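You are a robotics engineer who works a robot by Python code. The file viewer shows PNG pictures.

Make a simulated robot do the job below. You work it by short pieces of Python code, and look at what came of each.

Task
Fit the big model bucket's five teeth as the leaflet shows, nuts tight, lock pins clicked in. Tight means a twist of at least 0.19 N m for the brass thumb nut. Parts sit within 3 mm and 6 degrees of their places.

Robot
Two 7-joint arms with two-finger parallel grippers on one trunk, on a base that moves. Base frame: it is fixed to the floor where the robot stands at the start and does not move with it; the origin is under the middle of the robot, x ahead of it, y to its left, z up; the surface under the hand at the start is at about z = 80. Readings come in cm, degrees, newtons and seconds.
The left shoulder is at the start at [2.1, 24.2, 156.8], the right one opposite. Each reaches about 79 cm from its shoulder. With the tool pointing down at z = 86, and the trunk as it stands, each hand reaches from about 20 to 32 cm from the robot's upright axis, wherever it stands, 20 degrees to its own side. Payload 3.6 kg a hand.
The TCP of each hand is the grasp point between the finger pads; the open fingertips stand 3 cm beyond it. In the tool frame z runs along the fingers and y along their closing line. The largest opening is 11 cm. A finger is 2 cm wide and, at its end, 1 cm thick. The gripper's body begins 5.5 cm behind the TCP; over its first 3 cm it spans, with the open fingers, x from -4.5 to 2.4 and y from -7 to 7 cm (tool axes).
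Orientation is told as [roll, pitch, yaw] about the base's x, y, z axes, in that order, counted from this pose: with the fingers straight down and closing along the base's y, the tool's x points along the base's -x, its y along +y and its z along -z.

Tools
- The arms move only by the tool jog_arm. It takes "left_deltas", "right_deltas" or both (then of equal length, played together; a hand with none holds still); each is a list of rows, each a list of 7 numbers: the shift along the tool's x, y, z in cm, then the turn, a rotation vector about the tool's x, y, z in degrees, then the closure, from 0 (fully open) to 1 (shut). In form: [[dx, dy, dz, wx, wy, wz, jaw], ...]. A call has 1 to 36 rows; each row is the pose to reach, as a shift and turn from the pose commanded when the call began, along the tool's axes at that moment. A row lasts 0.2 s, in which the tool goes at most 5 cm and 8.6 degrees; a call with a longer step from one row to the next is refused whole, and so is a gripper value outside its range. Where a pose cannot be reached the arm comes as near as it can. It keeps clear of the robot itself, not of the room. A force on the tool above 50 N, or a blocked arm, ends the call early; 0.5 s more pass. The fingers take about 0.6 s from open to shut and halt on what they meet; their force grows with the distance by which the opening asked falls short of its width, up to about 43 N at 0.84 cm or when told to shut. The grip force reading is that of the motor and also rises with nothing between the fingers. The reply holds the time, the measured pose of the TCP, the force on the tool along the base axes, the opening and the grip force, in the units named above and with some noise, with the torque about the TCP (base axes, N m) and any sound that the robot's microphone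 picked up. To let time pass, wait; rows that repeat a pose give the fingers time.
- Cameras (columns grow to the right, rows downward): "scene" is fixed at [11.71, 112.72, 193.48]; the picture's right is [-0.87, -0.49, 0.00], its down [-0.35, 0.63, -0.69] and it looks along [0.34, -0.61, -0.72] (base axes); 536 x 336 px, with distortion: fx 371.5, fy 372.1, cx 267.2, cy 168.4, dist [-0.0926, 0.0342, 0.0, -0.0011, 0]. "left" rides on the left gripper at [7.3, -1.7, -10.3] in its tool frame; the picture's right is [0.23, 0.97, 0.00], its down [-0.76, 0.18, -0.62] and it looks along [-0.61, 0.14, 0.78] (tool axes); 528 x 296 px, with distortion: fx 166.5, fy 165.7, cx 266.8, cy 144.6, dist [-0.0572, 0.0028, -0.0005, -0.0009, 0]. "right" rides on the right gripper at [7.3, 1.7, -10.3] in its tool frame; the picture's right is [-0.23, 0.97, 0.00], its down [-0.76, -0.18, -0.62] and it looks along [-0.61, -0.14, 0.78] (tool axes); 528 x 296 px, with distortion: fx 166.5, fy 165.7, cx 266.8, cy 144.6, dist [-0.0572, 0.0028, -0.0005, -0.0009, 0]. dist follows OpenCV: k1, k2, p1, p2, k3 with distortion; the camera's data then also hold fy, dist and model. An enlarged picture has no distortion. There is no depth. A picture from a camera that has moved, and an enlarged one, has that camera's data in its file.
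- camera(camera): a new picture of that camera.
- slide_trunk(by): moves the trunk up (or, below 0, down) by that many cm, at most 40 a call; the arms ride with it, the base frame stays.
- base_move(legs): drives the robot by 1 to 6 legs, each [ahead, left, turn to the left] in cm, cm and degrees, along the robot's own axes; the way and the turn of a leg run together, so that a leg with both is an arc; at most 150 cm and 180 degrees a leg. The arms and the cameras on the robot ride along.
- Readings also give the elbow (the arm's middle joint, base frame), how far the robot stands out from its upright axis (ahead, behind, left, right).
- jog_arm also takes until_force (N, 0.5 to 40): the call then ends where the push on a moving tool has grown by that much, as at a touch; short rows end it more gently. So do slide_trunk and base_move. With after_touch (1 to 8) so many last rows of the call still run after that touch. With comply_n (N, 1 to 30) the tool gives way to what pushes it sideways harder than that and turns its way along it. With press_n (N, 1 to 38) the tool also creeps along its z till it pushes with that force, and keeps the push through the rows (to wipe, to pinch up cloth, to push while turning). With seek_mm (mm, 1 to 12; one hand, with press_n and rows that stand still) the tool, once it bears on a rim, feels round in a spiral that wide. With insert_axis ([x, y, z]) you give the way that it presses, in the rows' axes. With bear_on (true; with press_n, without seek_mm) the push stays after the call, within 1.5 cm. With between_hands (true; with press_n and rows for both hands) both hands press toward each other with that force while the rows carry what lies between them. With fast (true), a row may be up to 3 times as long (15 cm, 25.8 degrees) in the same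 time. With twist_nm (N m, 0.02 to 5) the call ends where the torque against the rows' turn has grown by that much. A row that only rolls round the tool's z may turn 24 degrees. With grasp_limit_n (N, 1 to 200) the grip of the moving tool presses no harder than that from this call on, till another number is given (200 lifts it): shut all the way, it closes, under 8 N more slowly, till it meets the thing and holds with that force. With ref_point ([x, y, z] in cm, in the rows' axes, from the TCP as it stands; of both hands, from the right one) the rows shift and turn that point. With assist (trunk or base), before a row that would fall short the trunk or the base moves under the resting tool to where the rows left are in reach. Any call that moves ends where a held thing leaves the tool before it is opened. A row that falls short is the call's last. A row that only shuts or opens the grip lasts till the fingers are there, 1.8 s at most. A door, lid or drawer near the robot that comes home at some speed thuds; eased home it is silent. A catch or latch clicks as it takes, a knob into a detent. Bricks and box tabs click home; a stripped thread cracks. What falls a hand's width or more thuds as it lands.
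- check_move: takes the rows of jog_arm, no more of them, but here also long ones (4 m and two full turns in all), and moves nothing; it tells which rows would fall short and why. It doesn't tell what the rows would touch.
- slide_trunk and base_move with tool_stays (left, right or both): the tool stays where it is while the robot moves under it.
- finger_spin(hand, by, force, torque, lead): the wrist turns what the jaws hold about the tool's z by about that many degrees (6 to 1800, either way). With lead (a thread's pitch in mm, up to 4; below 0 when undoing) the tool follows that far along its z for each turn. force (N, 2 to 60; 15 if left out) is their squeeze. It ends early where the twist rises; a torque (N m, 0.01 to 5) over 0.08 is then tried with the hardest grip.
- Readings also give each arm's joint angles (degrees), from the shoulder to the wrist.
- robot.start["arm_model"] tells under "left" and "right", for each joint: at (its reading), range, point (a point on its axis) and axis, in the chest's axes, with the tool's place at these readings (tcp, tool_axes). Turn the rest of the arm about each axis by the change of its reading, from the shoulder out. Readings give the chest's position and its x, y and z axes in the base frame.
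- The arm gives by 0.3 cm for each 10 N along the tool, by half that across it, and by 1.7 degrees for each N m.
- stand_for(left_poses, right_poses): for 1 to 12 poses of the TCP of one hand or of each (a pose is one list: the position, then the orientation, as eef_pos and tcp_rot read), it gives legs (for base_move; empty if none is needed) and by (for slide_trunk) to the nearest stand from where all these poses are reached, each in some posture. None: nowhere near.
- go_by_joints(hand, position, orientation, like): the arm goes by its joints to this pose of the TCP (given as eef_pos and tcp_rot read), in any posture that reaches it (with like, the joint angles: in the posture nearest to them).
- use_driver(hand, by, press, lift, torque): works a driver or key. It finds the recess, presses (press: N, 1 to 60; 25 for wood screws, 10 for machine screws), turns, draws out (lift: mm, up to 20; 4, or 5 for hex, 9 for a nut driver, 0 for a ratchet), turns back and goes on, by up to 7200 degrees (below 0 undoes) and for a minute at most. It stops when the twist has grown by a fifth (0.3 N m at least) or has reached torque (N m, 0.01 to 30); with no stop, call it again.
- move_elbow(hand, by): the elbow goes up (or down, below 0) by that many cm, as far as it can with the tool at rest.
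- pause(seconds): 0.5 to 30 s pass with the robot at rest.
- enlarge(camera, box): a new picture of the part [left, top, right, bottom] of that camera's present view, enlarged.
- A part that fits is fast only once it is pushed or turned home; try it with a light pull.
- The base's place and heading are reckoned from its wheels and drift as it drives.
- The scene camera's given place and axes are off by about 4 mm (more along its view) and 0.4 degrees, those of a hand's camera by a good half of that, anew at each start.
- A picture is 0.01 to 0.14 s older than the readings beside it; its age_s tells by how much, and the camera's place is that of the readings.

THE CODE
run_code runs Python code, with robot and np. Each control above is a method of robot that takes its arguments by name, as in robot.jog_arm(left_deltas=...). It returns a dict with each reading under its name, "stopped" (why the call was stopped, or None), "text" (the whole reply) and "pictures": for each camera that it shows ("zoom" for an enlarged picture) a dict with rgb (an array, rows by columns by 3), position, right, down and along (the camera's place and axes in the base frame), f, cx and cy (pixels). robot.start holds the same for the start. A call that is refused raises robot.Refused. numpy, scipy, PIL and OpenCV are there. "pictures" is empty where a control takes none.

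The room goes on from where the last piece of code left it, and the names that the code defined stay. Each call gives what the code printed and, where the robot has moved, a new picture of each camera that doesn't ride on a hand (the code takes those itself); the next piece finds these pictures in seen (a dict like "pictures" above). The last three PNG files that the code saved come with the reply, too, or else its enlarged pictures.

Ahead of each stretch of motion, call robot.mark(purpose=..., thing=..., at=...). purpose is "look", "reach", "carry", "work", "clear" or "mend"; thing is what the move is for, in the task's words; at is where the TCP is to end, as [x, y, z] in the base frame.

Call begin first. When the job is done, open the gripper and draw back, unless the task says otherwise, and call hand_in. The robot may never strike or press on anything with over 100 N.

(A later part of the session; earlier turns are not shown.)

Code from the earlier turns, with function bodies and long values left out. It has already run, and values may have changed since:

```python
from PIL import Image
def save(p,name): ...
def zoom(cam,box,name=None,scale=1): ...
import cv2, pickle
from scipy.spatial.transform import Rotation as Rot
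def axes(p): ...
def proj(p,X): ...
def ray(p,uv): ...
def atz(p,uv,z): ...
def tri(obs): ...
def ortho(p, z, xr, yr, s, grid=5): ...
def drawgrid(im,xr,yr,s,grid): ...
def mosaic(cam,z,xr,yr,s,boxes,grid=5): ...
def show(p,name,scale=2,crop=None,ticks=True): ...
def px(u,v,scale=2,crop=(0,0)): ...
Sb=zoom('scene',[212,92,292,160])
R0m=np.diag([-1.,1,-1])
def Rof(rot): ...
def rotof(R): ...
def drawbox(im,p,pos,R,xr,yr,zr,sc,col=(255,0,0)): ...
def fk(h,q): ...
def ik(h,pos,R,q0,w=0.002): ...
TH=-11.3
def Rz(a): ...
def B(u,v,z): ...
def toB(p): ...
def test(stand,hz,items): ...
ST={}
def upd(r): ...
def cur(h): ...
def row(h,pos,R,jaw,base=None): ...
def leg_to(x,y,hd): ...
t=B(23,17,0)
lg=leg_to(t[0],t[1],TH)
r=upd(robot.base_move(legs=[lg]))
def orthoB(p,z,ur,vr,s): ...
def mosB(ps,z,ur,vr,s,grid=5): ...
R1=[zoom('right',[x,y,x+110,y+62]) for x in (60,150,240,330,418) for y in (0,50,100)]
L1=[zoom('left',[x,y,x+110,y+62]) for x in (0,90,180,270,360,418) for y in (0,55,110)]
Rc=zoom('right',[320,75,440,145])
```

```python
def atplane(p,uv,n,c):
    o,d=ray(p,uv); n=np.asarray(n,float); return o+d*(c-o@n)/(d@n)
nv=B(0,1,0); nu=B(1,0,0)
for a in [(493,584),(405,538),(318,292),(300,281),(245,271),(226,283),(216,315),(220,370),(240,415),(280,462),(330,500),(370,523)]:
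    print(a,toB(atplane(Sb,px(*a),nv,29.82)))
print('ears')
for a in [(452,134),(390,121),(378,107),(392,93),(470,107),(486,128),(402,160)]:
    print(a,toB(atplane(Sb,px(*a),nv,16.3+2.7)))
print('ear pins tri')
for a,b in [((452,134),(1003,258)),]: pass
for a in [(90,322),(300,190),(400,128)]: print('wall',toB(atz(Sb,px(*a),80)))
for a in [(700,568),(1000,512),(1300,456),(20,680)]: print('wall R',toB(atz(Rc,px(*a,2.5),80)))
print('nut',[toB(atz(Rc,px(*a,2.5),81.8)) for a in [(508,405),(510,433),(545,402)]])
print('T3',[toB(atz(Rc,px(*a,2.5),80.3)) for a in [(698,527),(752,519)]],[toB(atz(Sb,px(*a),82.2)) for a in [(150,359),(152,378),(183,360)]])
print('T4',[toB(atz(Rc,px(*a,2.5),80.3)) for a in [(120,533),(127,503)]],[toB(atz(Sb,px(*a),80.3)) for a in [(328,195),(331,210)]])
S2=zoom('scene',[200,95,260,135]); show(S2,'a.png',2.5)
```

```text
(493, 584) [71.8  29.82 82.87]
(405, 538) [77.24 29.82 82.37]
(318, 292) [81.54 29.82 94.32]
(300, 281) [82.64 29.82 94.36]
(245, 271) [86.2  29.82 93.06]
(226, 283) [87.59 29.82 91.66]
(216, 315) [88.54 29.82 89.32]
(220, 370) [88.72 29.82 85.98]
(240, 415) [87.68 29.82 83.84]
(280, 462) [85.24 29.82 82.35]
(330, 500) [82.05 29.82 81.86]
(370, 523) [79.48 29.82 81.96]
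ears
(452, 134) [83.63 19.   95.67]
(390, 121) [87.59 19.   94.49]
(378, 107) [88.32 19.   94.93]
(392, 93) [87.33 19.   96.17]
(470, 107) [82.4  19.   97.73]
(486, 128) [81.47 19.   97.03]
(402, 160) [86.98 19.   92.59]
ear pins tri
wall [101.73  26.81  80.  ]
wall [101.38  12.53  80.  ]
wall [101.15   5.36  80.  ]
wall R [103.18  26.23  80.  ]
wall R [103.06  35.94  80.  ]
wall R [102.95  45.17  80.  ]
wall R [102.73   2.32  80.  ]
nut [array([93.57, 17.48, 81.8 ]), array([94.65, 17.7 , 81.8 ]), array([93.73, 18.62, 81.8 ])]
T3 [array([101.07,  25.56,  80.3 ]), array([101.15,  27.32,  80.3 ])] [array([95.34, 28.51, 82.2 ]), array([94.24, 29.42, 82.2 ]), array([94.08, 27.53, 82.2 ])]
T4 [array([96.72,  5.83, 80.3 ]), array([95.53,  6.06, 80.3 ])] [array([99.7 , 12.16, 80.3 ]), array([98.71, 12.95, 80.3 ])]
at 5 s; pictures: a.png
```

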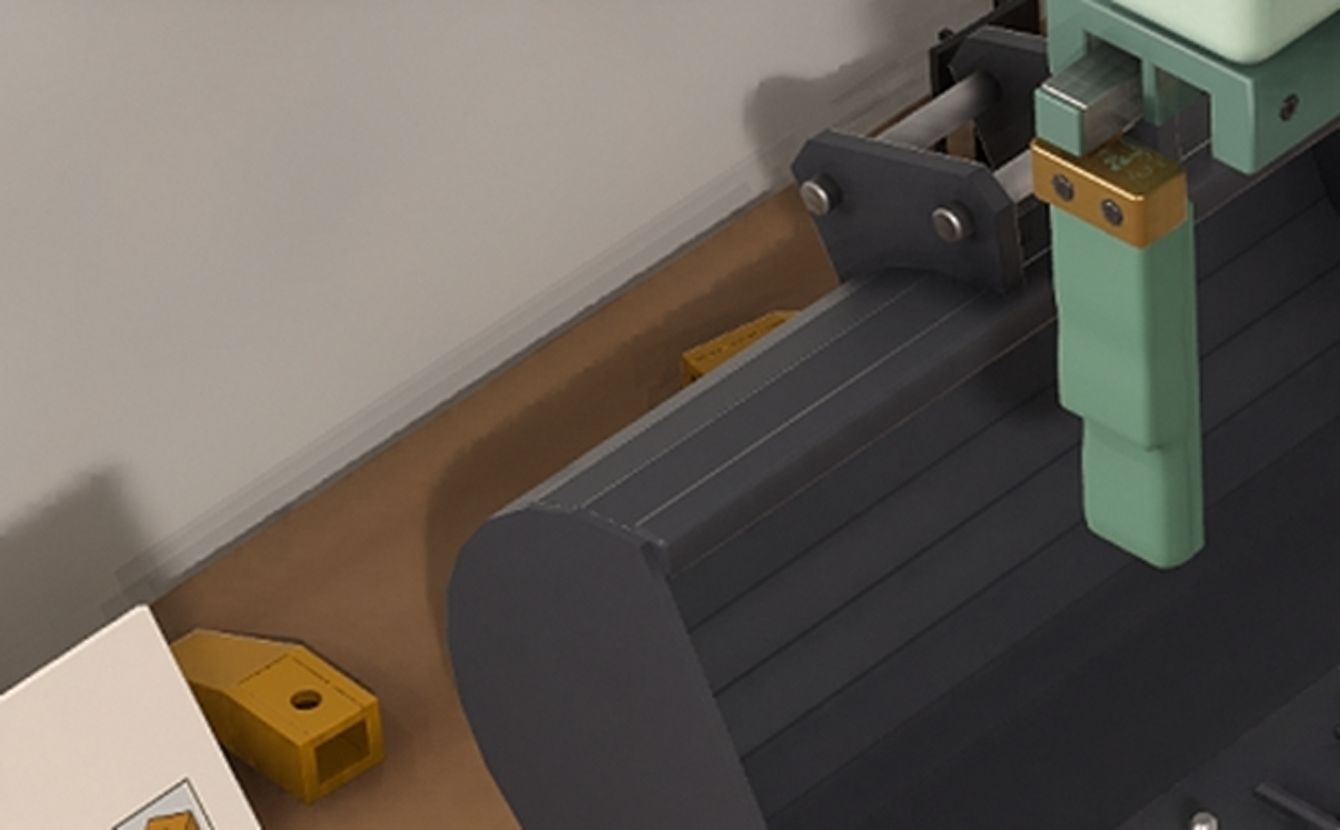

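```python
def brief(r,hs=('left','right')):
    keep=[l for l in r['text'].split('\n') if not any(l.startswith(k) for k in ('left_','right_','chest axes','stands out','t:','trunk travel','robot x','chest position'))]
    print('t',r.get('t'),'stopped',r['stopped'],'| chest',toB(ST['chest position']),' '.join(keep))
    for h in hs:
        print(' ',h,'B',toB(ST[h+'_eef_pos']),'rot',ST[h+'_tcp_rot'],'F(B)',toB(ST[h+'_wrist_force']),'T(B)',toB(ST[h+'_ft_torque']),'open',ST[h+'_opening'],'grip',ST[h+'_gripper_force'],'\n     q',ST[h+'_joint angles'],'elbow',toB(ST[h+'_elbow']))
r=upd(robot.slide_trunk(by=-12)); brief(r)
L2=[zoom('left',[x,y,x+110,y+62]) for x in (0,90,180,270,360,418) for y in (0,55,110)]
R2=[zoom('right',[x,y,x+110,y+62]) for x in (60,150,240,330,418) for y in (0,50,100)]
Image.fromarray(mosB(R2,80.5,(55,105),(-45,45),15)).save('a.png')
Image.fromarray(mosB(L2,80.5,(45,95),(-15,75),15)).save('b.png')
```

```text
t 7.3 stopped None | chest [ 22.89  16.97 143.08] 
  left B [61.72 28.88 99.89] rot [0.0, -0.1, -11.2] F(B) [ 0.84 -0.14 -0.5 ] T(B) [ 0.02 -0.02  0.  ] open 10.98 grip 0.0 
     q [15.1, -2.1, -20.6, 92.7, 54.1, -135.7, 72.3] elbow [ 35.04  38.89 113.52]
  right B [ 70.05 -10.77 106.59] rot [0.0, -0.2, -11.4] F(B) [-0.53  0.1  -0.5 ] T(B) [0.01 0.   0.02] open 11.02 grip 0.0 
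     q [30.8, -5.9, 13.9, 84.5, 108.2, 146.5, 106.8] elbow [ 42.97  -4.67 117.35]
at 7 s; pictures: scene, a.png, b.png
```

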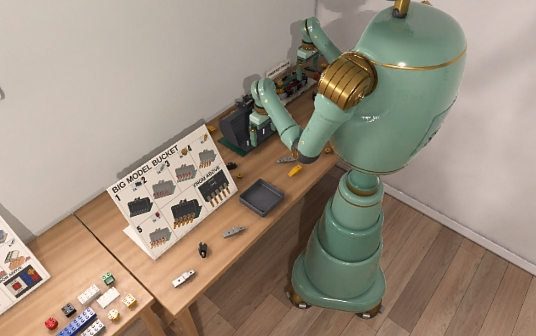

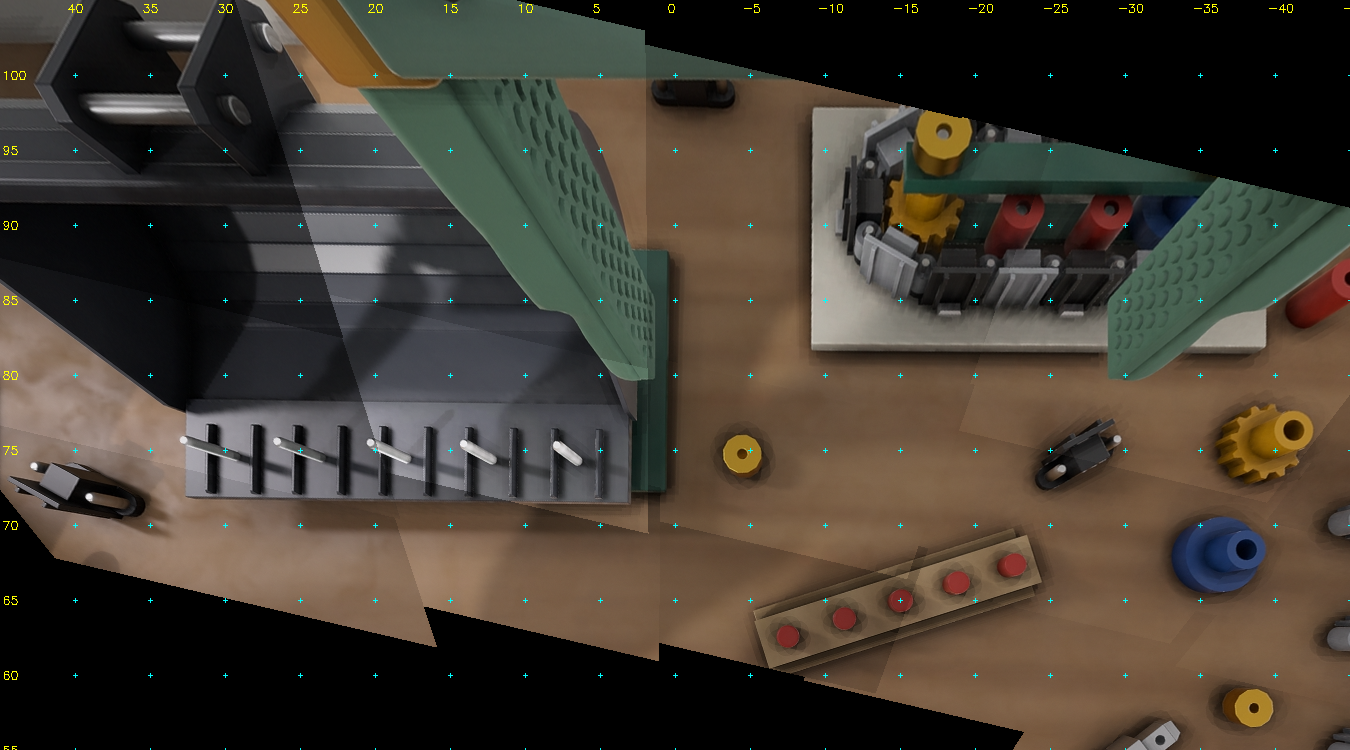

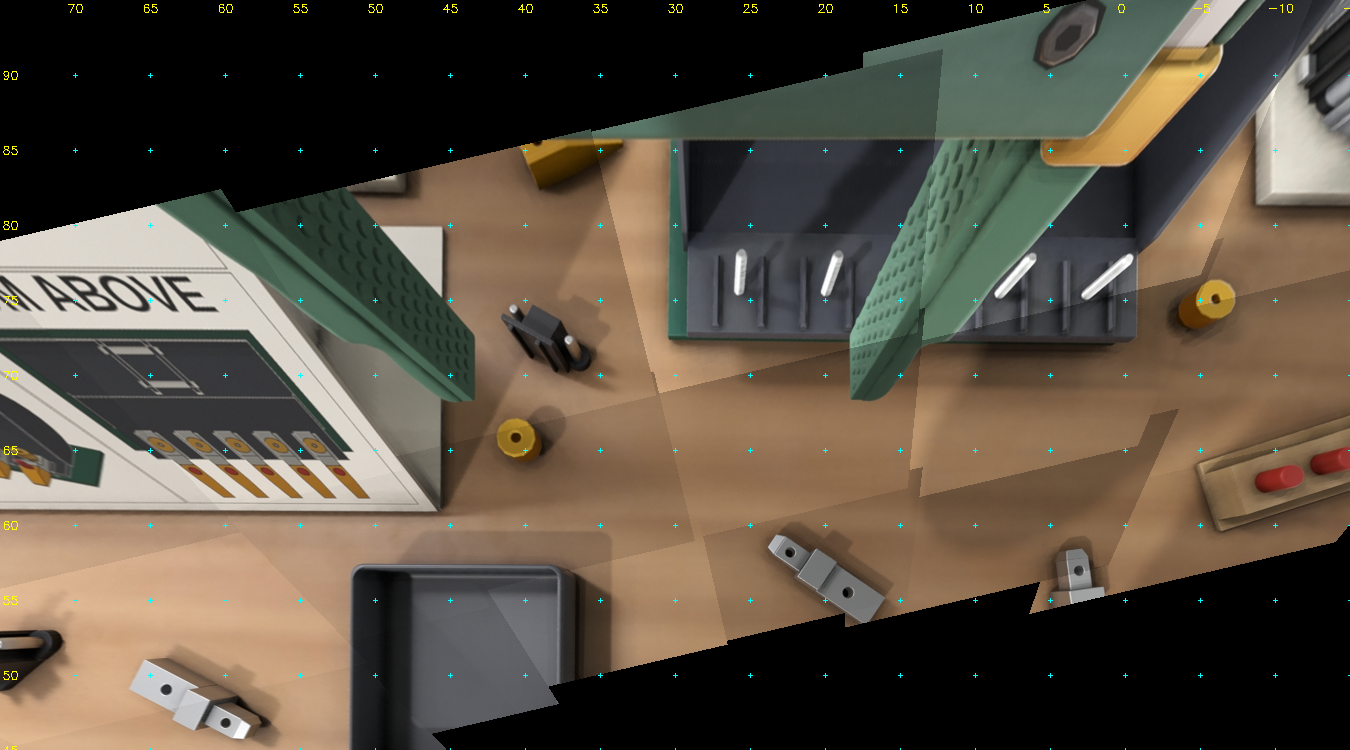

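```python
CAM={'left':dict(pos=np.array([7.3,-1.7,-10.3])),'right':dict(pos=np.array([7.3,1.7,-10.3]))}
def raw(cam): 
    r=robot.camera(camera=cam); return r['pictures'][cam]
DB=[]
def look(cam,XB,z=6,tag=None,full=None):
    full=full or raw(cam); H,W=full['rgb'].shape[:2]
    u,v=proj(full,B(*XB)); w,h=W/z,H/z
    x0=float(np.clip(u-w/2,0,W-w)); y0=float(np.clip(v-h/2,0,H-h))
    p=dict(zoom(cam,[x0,y0,x0+w,y0+h])); p['cam']=cam; p['tag']=tag; p['t']=ST['t']
    if cam!='scene': p['pose']=cur(cam)
    DB.append(p); return p
def tile(ims,n=2):
    h=max(i.shape[0] for i in ims); w=max(i.shape[1] for i in ims); rows=(len(ims)+n-1)//n
    o=np.zeros((h*rows,w*n,3),np.uint8)
    for k,i in enumerate(ims): o[k//n*h:k//n*h+i.shape[0],k%n*w:k%n*w+i.shape[1]]=i
    return o
def big(p,s=1.4): return cv2.resize(p['rgb'].astype(np.uint8),None,fx=s,fy=s,interpolation=cv2.INTER_CUBIC)
def sv(im,n): Image.fromarray(im).save(n)
SV=[26.76,21.53,16.3,11.07,5.84]
ps=[look('left',(56.8,20,80.6),tag='A3'),look('left',(48.3,62,80.6),tag='A2'),look('left',(74.3,24,84),tag='S12'),look('left',(74.3,8.4,84),tag='S45'),look('left',(65.8,40.5,81),tag='N1'),look('left',(75,-4.4,81),tag='N3')]
sv(tile([big(p) for p in ps]),'a.png')
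ps=[look('right',(74.3,24,84),tag='S12'),look('right',(74.3,16.3,84),tag='S3'),look('right',(74.3,8.4,84),tag='S45'),look('right',(75,-4.4,81),tag='N3'),look('right',(58,-38,81),tag='N4'),look('right',(63.5,-10,83),tag='P12')]
sv(tile([big(p) for p in ps]),'b.png')
print(ps[0]['f'],ps[0]['position'],toB(ps[0]['position']))
r=robot.camera(camera='left'); print(r.keys(), r['text'])
```

```text
700.7 [ 59.68 -21.02 116.98] [ 62.64  -8.92 116.98]
dict_keys(['stopped', 'text', 'taken', 'pictures']) taken
at 7 s; pictures: a.png, b.png
```

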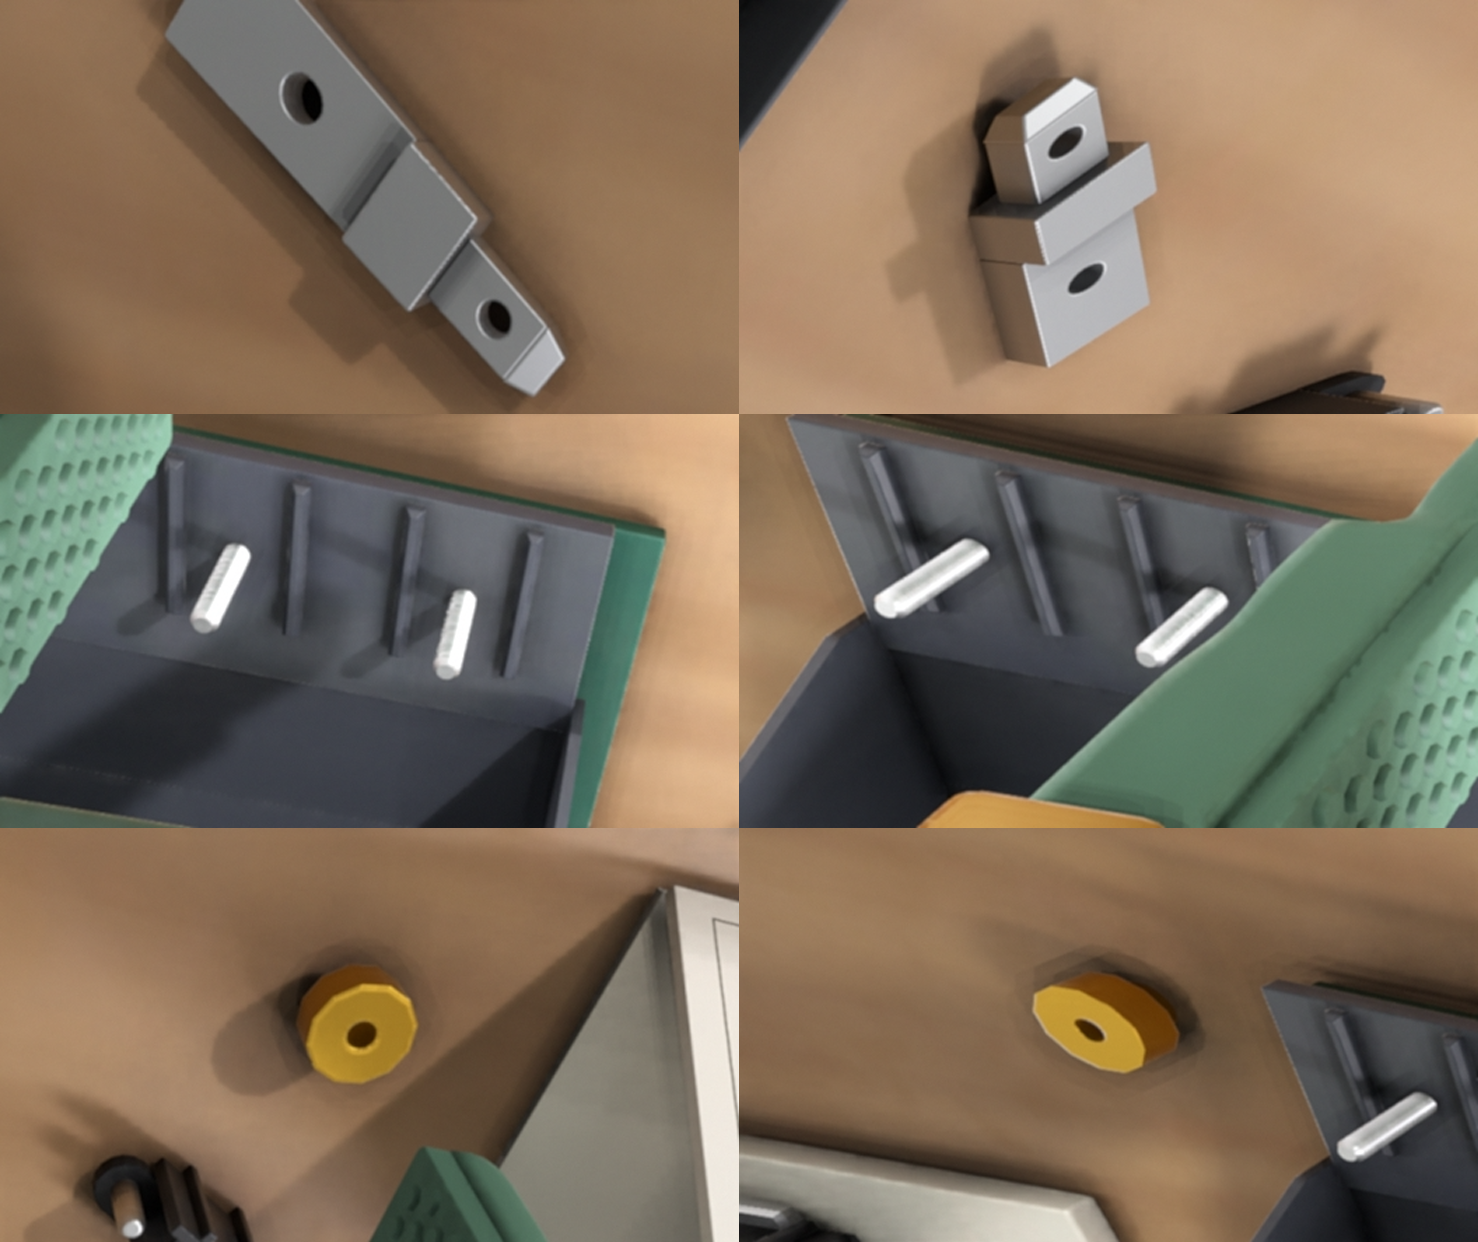

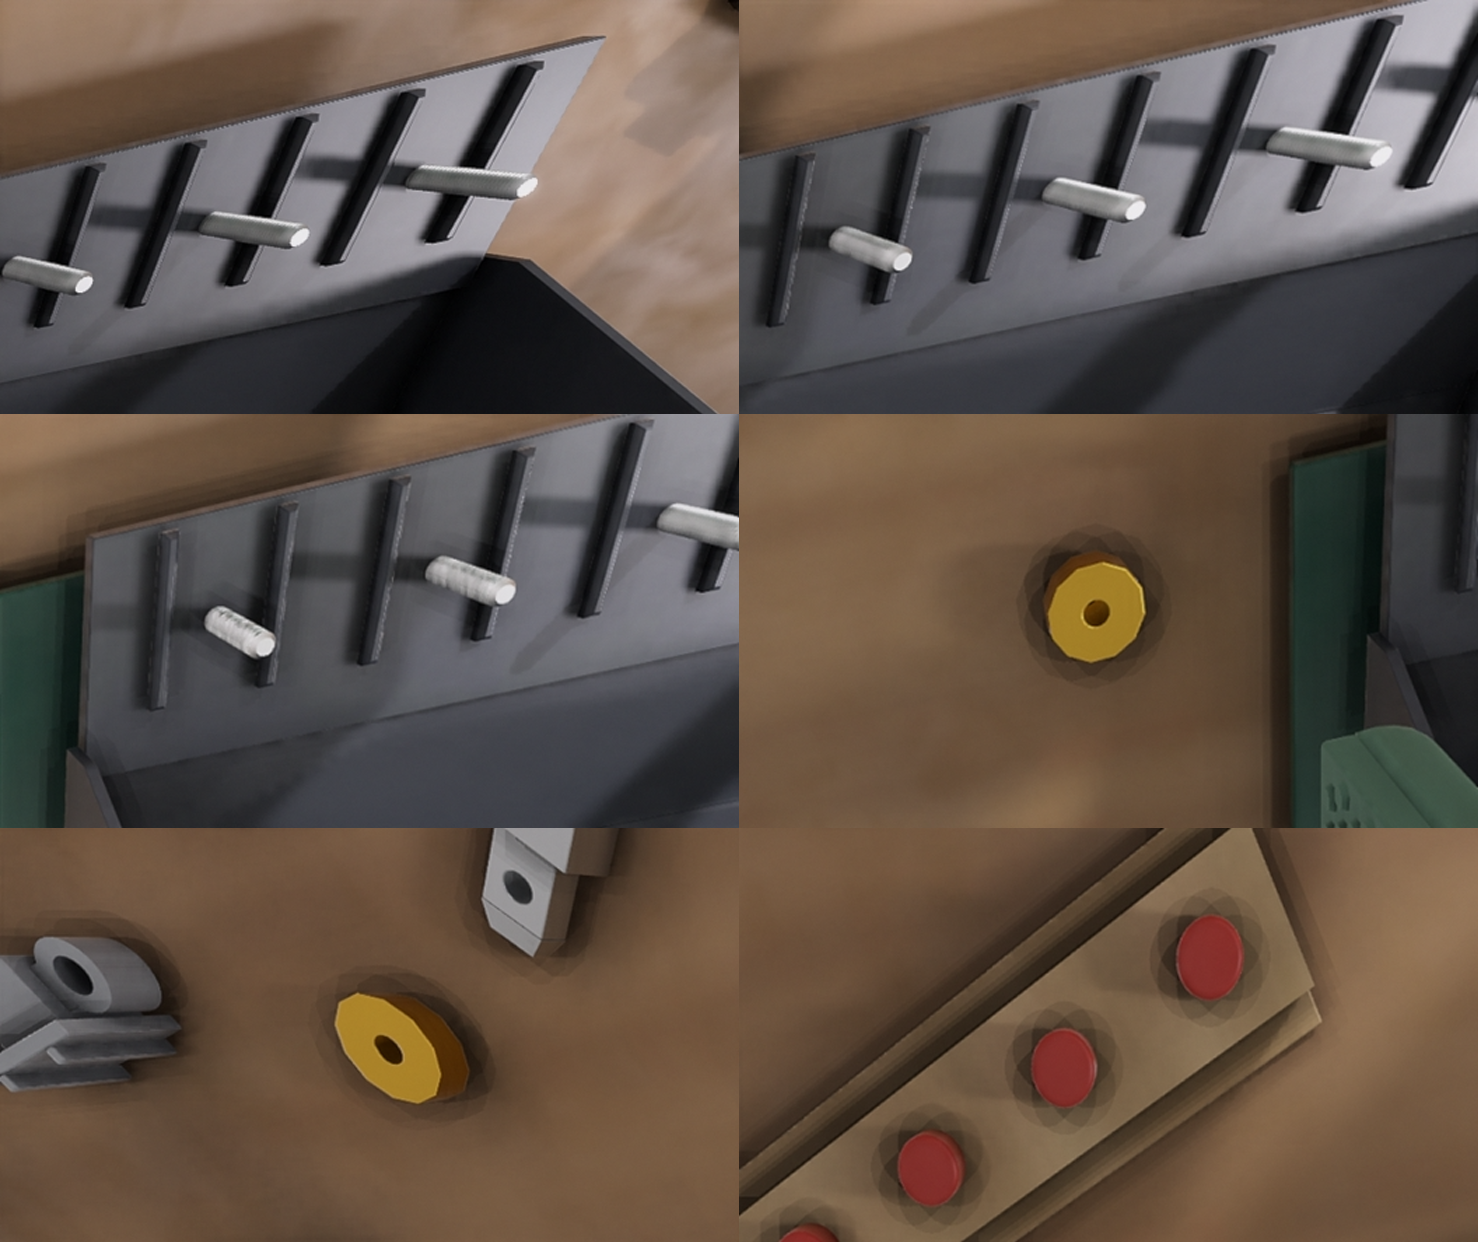

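```python
def tp(k,u,v,s=1.4,n=2,w=739,h=414): return ((u-k%n*w+0.5)/s-0.5,(v-k//n*h+0.5)/s-0.5)
Lp=DB[0:6]; Rp=DB[6:12]
def T2(kl,a,kr,b):
    X,e=tri([(Lp[kl],tp(kl,*a)),(Rp[kr],tp(kr,*b))]); return toB(X),e
print('S1',T2(2,(446,669),0,(527,187)),'base',T2(2,(463,602),0,(419,177)))
print('S2',T2(2,(203,623),0,(299,236)),'base',T2(2,(236,557),0,(213,221)))
print('S4',T2(3,(1149,658),2,(505,592)))
print('S5',T2(3,(886,607),2,(264,647)),'base',T2(3,(974,551),2,(219,620)))
print('N3',T2(5,(1089,1030),3,(1096,613)))
print('lip corner L',T2(2,(612,537),0,(604,38)),'R',T2(3,(790,420),2,(91,539)))
print('rail top front',T2(2,(536,541),0,(533,64)),T2(3,(874,451),2,(168,535)))
# adapter A3 with assumed heights
for z in (81.0,):
  for n,a in dict(hole=(301,98),backc=(166,35),colA=(343,241),colB=(411,310),colC=(476,218),colD=(412,145),nosehole=(494,319),tipA=(534,396),tipB=(565,360),nA=(504,381),nB=(549,330)).items():
    print(n,toB(atz(Lp[0],tp(0,*a),z)))
# A2 : vertical edges give heights
def height(p,bot,top,z0=80):
    X=atz(p,bot,z0); o,d=ray(p,top); t=((X-o)[:2]@d[:2])/(d[:2]@d[:2]); return toB(X),round((o+t*d)[2]-z0,2)
print('flat',height(Lp[1],tp(1,1007,359),tp(1,1048,366)),'collar',height(Lp[1],tp(1,979,260),tp(1,1046,265)),height(Lp[1],tp(1,970,216),tp(1,1036,220)))
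print('A2',[toB(atz(Lp[1],tp(1,*a),81.0)) for a in [(1048,366),(1150,303),(1086,277)]])
```

```text
S1 (array([73.49, 25.95, 86.41]), [0.099, 0.099]) base (array([73.53, 25.95, 83.72]), [0.057, 0.057])
S2 (array([73.43, 20.77, 86.38]), [0.071, 0.071]) base (array([73.42, 20.76, 83.75]), [0.03, 0.03])
S4 (array([73.32, 10.41, 86.32]), [0.052, 0.052])
S5 (array([73.27,  5.18, 86.32]), [0.079, 0.079]) base (array([73.27,  5.22, 83.66]), [0.085, 0.085])
N3 (array([74.29, -4.63, 81.76]), [0.059, 0.059])
lip corner L (array([71.09, 29.02, 83.62]), [0.096, 0.096]) R (array([70.8 ,  2.13, 83.47]), [0.009, 0.009])
rail top front (array([71.32, 27.34, 83.88]), [0.005, 0.005]) (array([71.05,  3.86, 83.69]), [0.037, 0.037])
hole [55.5  18.63 81.  ]
backc [55.16 16.25 81.  ]
colA [57.52 19.41 81.  ]
colB [58.36 20.77 81.  ]
colC [56.55 21.94 81.  ]
colD [55.72 20.67 81.  ]
nosehole [58.13 22.42 81.  ]
tipA [59.3  23.36 81.  ]
tipB [58.51 23.92 81.  ]
nA [59.17 22.72 81.  ]
nB [58.06 23.54 81.  ]
flat (array([51.11, 64.57, 80.  ]), np.float64(1.12)) collar (array([49.32, 61.07, 80.  ]), np.float64(1.7)) (array([48.56, 59.74, 80.  ]), np.float64(1.68))
A2 [array([51.09, 64.72, 81.  ]), array([49.17, 65.8 , 81.  ]), array([49.11, 63.31, 81.  ])]
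at 7 s; pictures: none, as the robot has not moved
```

```python
def RB(yaw=0,pitch=0,roll=0):
    # tool orientation in bench frame: yaw about z, then lean (pitch about v, roll about u)
    return Rz(TH)@Rot.from_euler('xy',[roll,pitch],degrees=True).as_matrix()@Rz(yaw)@R0m
def yawB(h):
    _,R=cur(h); x=toB(R[:,0]); return (np.degrees(np.arctan2(-x[1],-x[0])))
def chk(h,wps,dz=0,du=0,dv=0):
    rows=[];y0=yawB(h);pp=toB(cur(h)[0])
    for (u,v,z,y) in wps:
        n=max(1,int(np.ceil(abs(y-y0)/100))); t=np.array([u+du,v+dv,z+dz])
        for k in range(1,n+1): rows.append(row(h,B(*(pp+(t-pp)*k/n)),RB(y0+(y-y0)*k/n),0.6))
        y0=y;pp=t
    try: return robot.check_move(**{h+'_deltas':rows})['text']
    except robot.Refused as e: return 'REF '+str(e)
for ch in (128,124,120):
    dz=143-ch; print('chest',ch)
    print(' L',chk('left',[(55.5,18.6,92,-125),(55.5,18.6,83,-125),(57,18.6,90,-125),(74,16,92,0),(74,16,86.5,0),(74,16,92,0),(49,63,92,62),(49,63,83,62),(49,63,92,62),(74,21,92,0),(74,21,86.5,0)],dz))
    print(' R',chk('right',[(53,-28.7,92,129),(53,-28.7,83,129),(55,-28,92,129),(74,5.5,92,0),(74,5.5,86.5,0),(74,5.5,92,0),(53,3.4,92,189),(53,3.4,83,189),(53,3.4,90,189),(74,11,92,0),(74,11,86.5,0),(74,16,88,0)],dz))
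```

```text
chest 128
 L every row is in reach
 R right hand would fall short: row 10, 11, 12, 13 (row 10: joint 6, 7 at its end (1 is at the shoulder); short by 5.8 cm and 143.0 degrees; another posture of the arm reaches the last pose; with assist the robot looks for a place from which the rows are in reach)
chest 124
 L every row is in reach
 R right hand would fall short: row 10, 11, 12, 13 (row 10: joint 6, 7 at its end (1 is at the shoulder); short by 6.4 cm and 157.0 degrees; another posture of the arm reaches the last pose; with assist the robot looks for a place from which the rows are in reach)
chest 120
 L every row is in reach
 R right hand would fall short: row 10, 11, 12, 13 (row 10: joint 6, 7 at its end (1 is at the shoulder); short by 6.7 cm and 167.0 degrees; another posture of the arm reaches the last pose; with assist the robot looks for a place from which the rows are in reach)
at 7 s; pictures: scene
```

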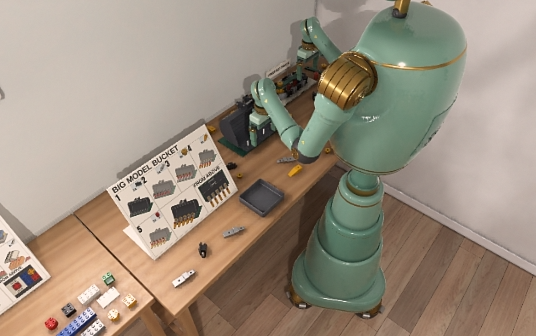

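```python
def unwrap(rows):
    prev=np.zeros(3)
    for r in rows:
        w=np.array(r[3:6]); a=np.linalg.norm(w)
        if a>1e-6:
            w2=w/a*(a-360)
            if np.linalg.norm(w2-prev)<np.linalg.norm(w-prev): w=w2
        r[3:6]=w.tolist(); prev=w
    return rows
def chk(h,wps,dz=0,du=0,dv=0):
    rows=[];y0=yawB(h);pp=toB(cur(h)[0])
    for (u,v,z,y) in wps:
        n=max(1,int(np.ceil(abs(y-y0)/100))); t=np.array([u+du,v+dv,z+dz])
        for k in range(1,n+1): rows.append(row(h,B(*(pp+(t-pp)*k/n)),RB(y0+(y-y0)*k/n),0.6))
        y0=y;pp=t
    try: return robot.check_move(**{h+'_deltas':unwrap(rows)})['text']
    except robot.Refused as e: return 'REF '+str(e)
for ch in (132,128,124,120):
    dz=143-ch; print('chest',ch)
    print(' L',chk('left',[(55.5,18.6,92,-125),(55.5,18.6,83,-125),(57,18.6,90,-125),(74,16,92,0),(74,16,86.5,0),(74,16,92,0),(48.5,88,92,80),(48.5,88,83,80)],dz))
    print(' R',chk('right',[(53,-28.7,92,129),(53,-28.7,83,129),(55,-28,92,129),(74,5.5,92,0),(74,5.5,86.5,0),(74,5.5,92,0),(53,3.4,92,189),(53,3.4,83,189),(53,3.4,90,189),(74,11,92,0),(74,11,86.5,0),(74,16,88,0)],dz))
```

```text
chest 132
 L left hand would fall short: row 7 (row 7: joint 2 at its end (1 is at the shoulder); short by 1.9 cm and 0.0 degrees; another posture of the arm reaches the last pose; with assist the robot looks for a place from which the rows are in reach)
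 R right hand would fall short: row 16 (row 16: the arm would meet the robot's body; short by 0.3 cm and 0.0 degrees; another posture of the arm reaches the last pose; with assist the robot looks for a place from which the rows are in reach)
chest 128
 L every row is in reach
 R every row is in reach
chest 124
 L every row is in reach
 R every row is in reach
chest 120
 L every row is in reach
 R every row is in reach
at 7 s; pictures: scene
```

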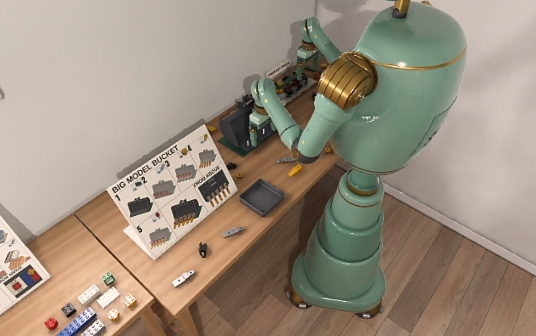

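```python
WP={}
def state(h):
    p,R=cur(h); M=Rz(-TH)@R@R0m   # = Ry(pitch)Rx(roll)Rz(yaw)
    zt=M[:,2]; roll=np.degrees(np.arcsin(-zt[1])); pitch=np.degrees(np.arctan2(zt[0],zt[2]))
    N=Rot.from_euler('xy',[roll,pitch],degrees=True).as_matrix().T@M; yaw=np.degrees(np.arctan2(N[1,0],N[0,0]))
    if h in WP: yaw+=360*round((WP[h][3]-yaw)/360)
    return np.array([*toB(p),yaw,pitch,roll,WP[h][6] if h in WP else 0.0])
def W(u,v,z,yaw=None,gap=None,pitch=0,roll=0): return [u,v,z,yaw,pitch,roll,None if gap is None else 1-gap/11]
def fill(h,wps):
    P=[state(h)]
    for w in wps:
        w=[P[-1][i] if (x is None) else x for i,x in enumerate(w)]; P.append(np.array(w,float))
    return np.array(P)
def plan(paths,vs=3.6,ws=8.0,sm=2.0,minrows=1):
    info={}
    for h,wps in paths.items():
        P=fill(h,wps); d=np.diff(P,axis=0)
        ang=np.array([np.degrees(np.linalg.norm(np.radians(x[3:6]))) for x in d])
        L=np.maximum(np.maximum(np.linalg.norm(d[:,:3],axis=1)/vs,ang/ws),0.3)
        info[h]=(P,np.r_[0,np.cumsum(L)])
    T=max(max(c[-1] for P,c in info.values()),minrows-sm,0.3); N=int(np.ceil(T+sm)); T=N-sm; out={}
    for h,(P,c) in info.items():
        c=c/c[-1]*T; rows=[]
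        for k in range(1,N+1):
            ts=np.linspace(k-sm,k,21) if sm>0 else np.array([k])
            w=np.array([np.interp(ts,c,P[:,i]).mean() for i in range(7)])
            rows.append(row(h,B(*w[:3]),RB(*w[3:6]),np.clip(w[6],0,1)))
        out[h+'_deltas']=unwrap(rows)
    return out,{h:P[-1] for h,(P,c) in info.items()}
def go(paths,vs=3.6,ws=8.0,sm=2.0,minrows=1,hold=0,check=True,quiet=False,**kw):
    out,ends=plan(paths,vs,ws,sm,minrows)
    for k in out: out[k]+= [list(out[k][-1]) for i in range(hold)]
    n=len(next(iter(out.values()))); assert n<=36,n
    if check:
        c=robot.check_move(**out)
        if 'every row is in reach' not in c['text']: print('CHECK',c['text']); raise RuntimeError('not in reach')
    r=upd(robot.jog_arm(**out,**kw))
    for h in ends: WP[h]=ends[h]
    if not quiet: print(n,'rows',end=' '); brief(r,list(paths))
    return r
def mark(p,t,XB): robot.mark(purpose=p,thing=t,at=B(*XB).round(1).tolist())
print(state('left'),state('right'))
mark('reach','tooth adapters',(55.5,18.6,83.5))
r=go({'left':[W(55.5,18.6,92,-125,4.5)],'right':[W(53,-28.7,93,129,4.5)]})
print(r['pictures'].keys())
ps=[look('left',(56.8,20.3,80.6),z=4,tag='A3'),look('right',(54.3,-30.3,80.6),z=4,tag='A5')]
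sv(tile([big(raw('left')),big(raw('right'))]+[big(p) for p in ps]),'a.png')
```

```text
[61.72 28.88 99.89  0.1  -0.1   0.    0.  ] [ 70.05 -10.77 106.59  -0.1   -0.2   -0.     0.  ]
19 rows t 12.0 stopped None | chest [ 22.92  16.96 143.03] left joints allow a turn about the tool's z of: [150.0, -100.0] right joints allow a turn about the tool's z of: [230.0, -170.0]
  left B [55.56 18.57 91.97] rot [-0.1, 0.1, -136.5] F(B) [-0.63  0.08  0.  ] T(B) [-0.01 -0.02 -0.06] open 4.46 grip 0.0 
     q [25.9, 6.6, -62.4, 80.2, 58.4, -105.4, -33.9] elbow [ 39.29  42.37 115.01]
  right B [ 52.95 -28.84  92.96] rot [0.0, -0.2, 118.1] F(B) [ 0.27  0.67 -0.1 ] T(B) [-0.02  0.01  0.01] open 4.52 grip 0.0 
     q [3.6, 7.5, 33.2, 88.6, 145.6, 117.1, -21.9] elbow [ 29.13 -12.89 112.5 ]
dict_keys([])
at 12 s; pictures: scene, a.png
```

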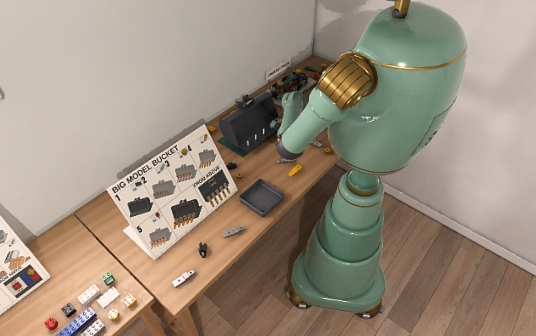

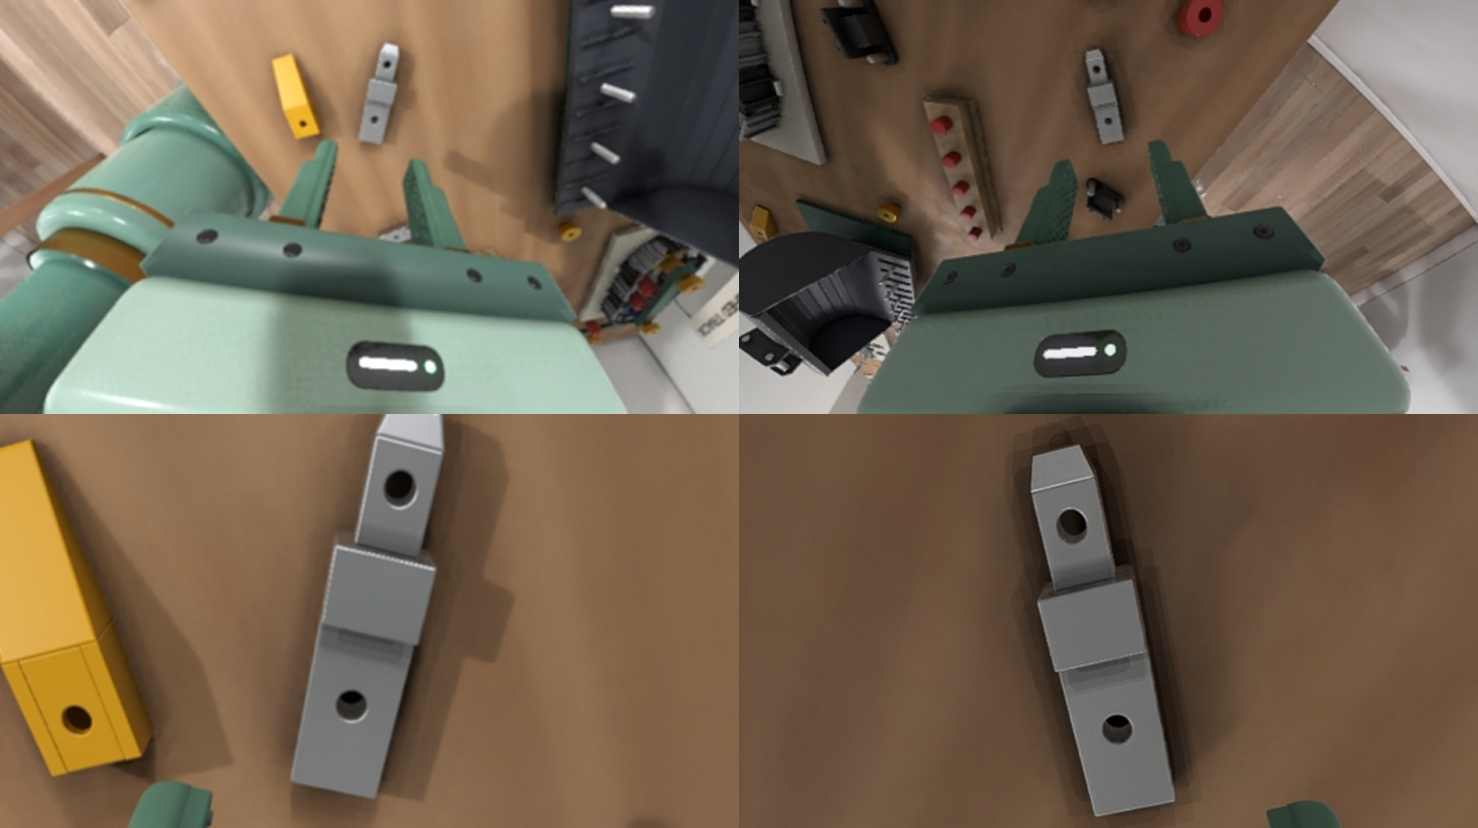

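```python
from scipy.ndimage import map_coordinates, gaussian_filter
def rect(p,XB,half,s=100,R3=None):
    n=int(2*half*s)+1; a=np.linspace(half,-half,n); V,U=np.meshgrid(a,a)
    D=np.stack([U,V,np.zeros_like(U)],-1)
    if R3 is not None: D=D@R3.T
    P=(np.asarray(XB)+D)@Rz(TH).T; uv=proj(p,P).astype(np.float32)
    return cv2.remap(p['rgb'].astype(np.float32),uv[...,0],uv[...,1],cv2.INTER_CUBIC,borderMode=cv2.BORDER_REPLICATE)
def circ(p,XB,r,search=0.6,dr=0.04,sign=0,s=100,cap=None):
    # sign=+1: darker inside, -1: brighter inside, 0: any. returns pixel, point, radius, debug image
    half=r+search+0.25; im=rect(p,XB,half,s); c=(im.shape[0]-1)/2
    g=np.log(im+12); gy=gaussian_filter(g,(1.5,1.5,0),order=(1,0,0)); gx=gaussian_filter(g,(1.5,1.5,0),order=(0,1,0))
    th=np.linspace(0,2*np.pi,48,endpoint=False); ct,st_=np.cos(th),np.sin(th)
    def score(cx,cy,rr):
        xs=cx[...,None]+rr*s*ct; ys=cy[...,None]+rr*s*st_
        G=np.stack([map_coordinates(gx[...,k],[ys,xs],order=1)*ct+map_coordinates(gy[...,k],[ys,xs],order=1)*st_ for k in range(3)],-1)
        v=np.linalg.norm(G,axis=-1) if sign==0 else np.maximum(sign*G.mean(-1),0)*1.7
        return np.sqrt(v+1e-4).mean(-1)
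    a=np.arange(-search*s,search*s+1,3.); CX,CY=np.meshgrid(c+a,c+a); best=(-1,)
    for rr in (r-dr,r,r+dr):
        sc=score(CX,CY,rr); k=np.argmax(sc)
        if sc.flat[k]>best[0]: best=(sc.flat[k],CX.flat[k],CY.flat[k],rr)
    a=np.arange(-4,4.1,0.5); CX,CY=np.meshgrid(best[1]+a,best[2]+a)
    for rr in np.linspace(r-dr,r+dr,9):
        sc=score(CX,CY,rr); k=np.argmax(sc)
        if sc.flat[k]>best[0]: best=(sc.flat[k],CX.flat[k],CY.flat[k],rr)
    _,cx,cy,rr=best; X=np.asarray(XB,float)+[(c-cy)/s,(c-cx)/s,0]
    d=np.clip(im,0,255).astype(np.uint8).copy()
    for t in th[::3]: cv2.circle(d,(int(round(cx+rr*s*np.cos(t))),int(round(cy+rr*s*np.sin(t)))),1,(255,0,0),-1)
    return proj(p,B(*X)),X,rr,cv2.resize(d,(200,200))
PT={'A3h':[55.5,18.6,81.1],'A3n':[58.1,22.4,81.2],'A5h':[53,-28.7,81.1],'A5n':[55.7,-32.2,81.2],'N3':[74.3,-4.6,81.8],'N1':[65.5,40.4,81.8],'N4':[57.8,-38.3,81.8],'A4n':[56.8,3.3,81.2],
 'S1':[73.5,25.95,86.35],'S2':[73.43,20.77,86.35],'S3':[73.37,15.6,86.35],'S4':[73.32,10.41,86.35],'S5':[73.27,5.18,86.35],
 'P1':[62.6,-7.6,83.5],'P2':[63.7,-11,83.5],'P3':[64.8,-14.4,83.5],'P4':[65.8,-17.8,83.5],'P5':[66.9,-21.2,83.5]}
fl=raw('left');fr=raw('right')
for n in ('A3h','A3n','S1','S2','S3','S4','S5','N3'): look('left',PT[n],z=8,tag=n,full=fl)
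for n in ('A5h','A5n','N3','P1','P2','P3','P4','P5'): look('right',PT[n],z=8,tag=n,full=fr)
sv(tile([big(p,0.7) for p in DB[-16:]],4),'a.png'); print([round(p['f']) for p in DB[-16:]])
```

```text
[1294, 1239, 806, 835, 979, 1055, 1092, 1143, 1290, 1239, 1108, 1236, 1236, 1228, 1209, 1179]
at 12 s; pictures: a.png
```

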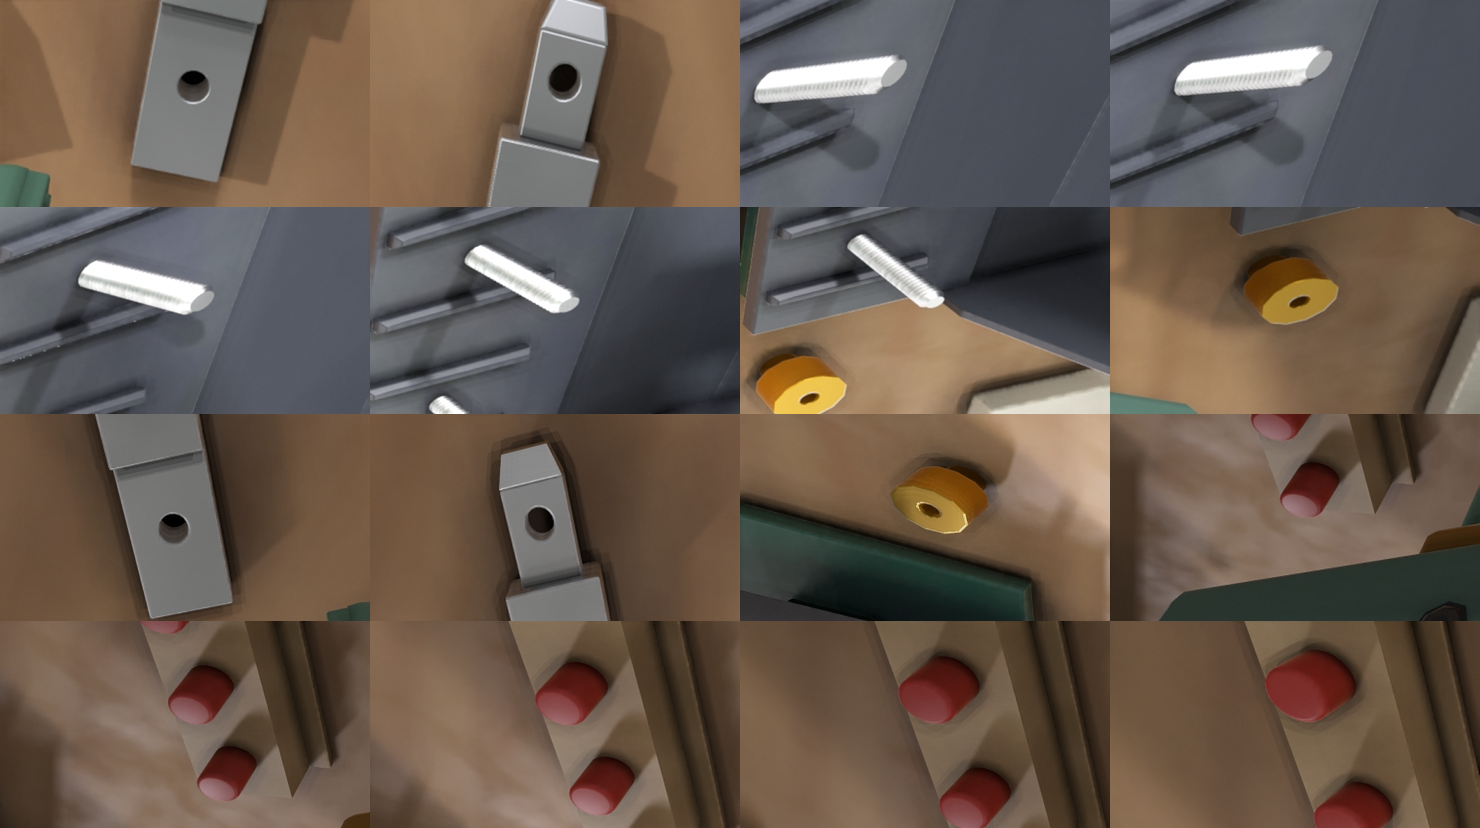

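```python
RAD={'h':(0.35,0.04,1),'n':(0.31,0.04,1),'N':(1.18,0.06,0),'S':(0.21,0.02,0),'P':(0.68,0.05,0)}
def kind(n): return n[-1] if n[0]=='A' else n[0]
def inview(p,XB,m=25):
    X=B(*XB); 
    if (X-p['position'])@axes(p)[2]<=0: return False
    u,v=proj(p,X); H,Wd=p['rgb'].shape[:2]; return m<u<Wd-m and m<v<H-m
for L,c,t in ((L1,'left',1),(R1,'right',1),(L2,'left',2),(R2,'right',2)):
    for p in L: p['cam']=c; p['t']=t
for p in DB[:12]: p['t']=2
cand=[]
groups={}
for p in L1+R1+L2+R2+DB: groups.setdefault((p['cam'],p['t']),[]).append(p)
for key,ps in groups.items():
    for n,X in PT.items():
        ok=[p for p in ps if inview(p,X)]
        if not ok: continue
        p=max(ok,key=lambda p:p['f']*(3 if p.get('tag')==n else 1))
        r,dr,sg=RAD[kind(n)]
        uv,Xm,rr,d=circ(p,X,r,0.7,dr,sg)
        cv2.putText(d,f'{len(cand)} {n} {key[0][0]}{key[1]:g}',(2,14),0,0.5,(0,255,255),1)
        cand.append(dict(n=n,p=p,uv=uv,X=Xm,r=rr,d=d))
print(len(cand))
sv(tile([c['d'] for c in cand[:40]],8),'a.png'); sv(tile([c['d'] for c in cand[40:]],8),'b.png')
```

```text
68
at 12 s; pictures: a.png, b.png
```

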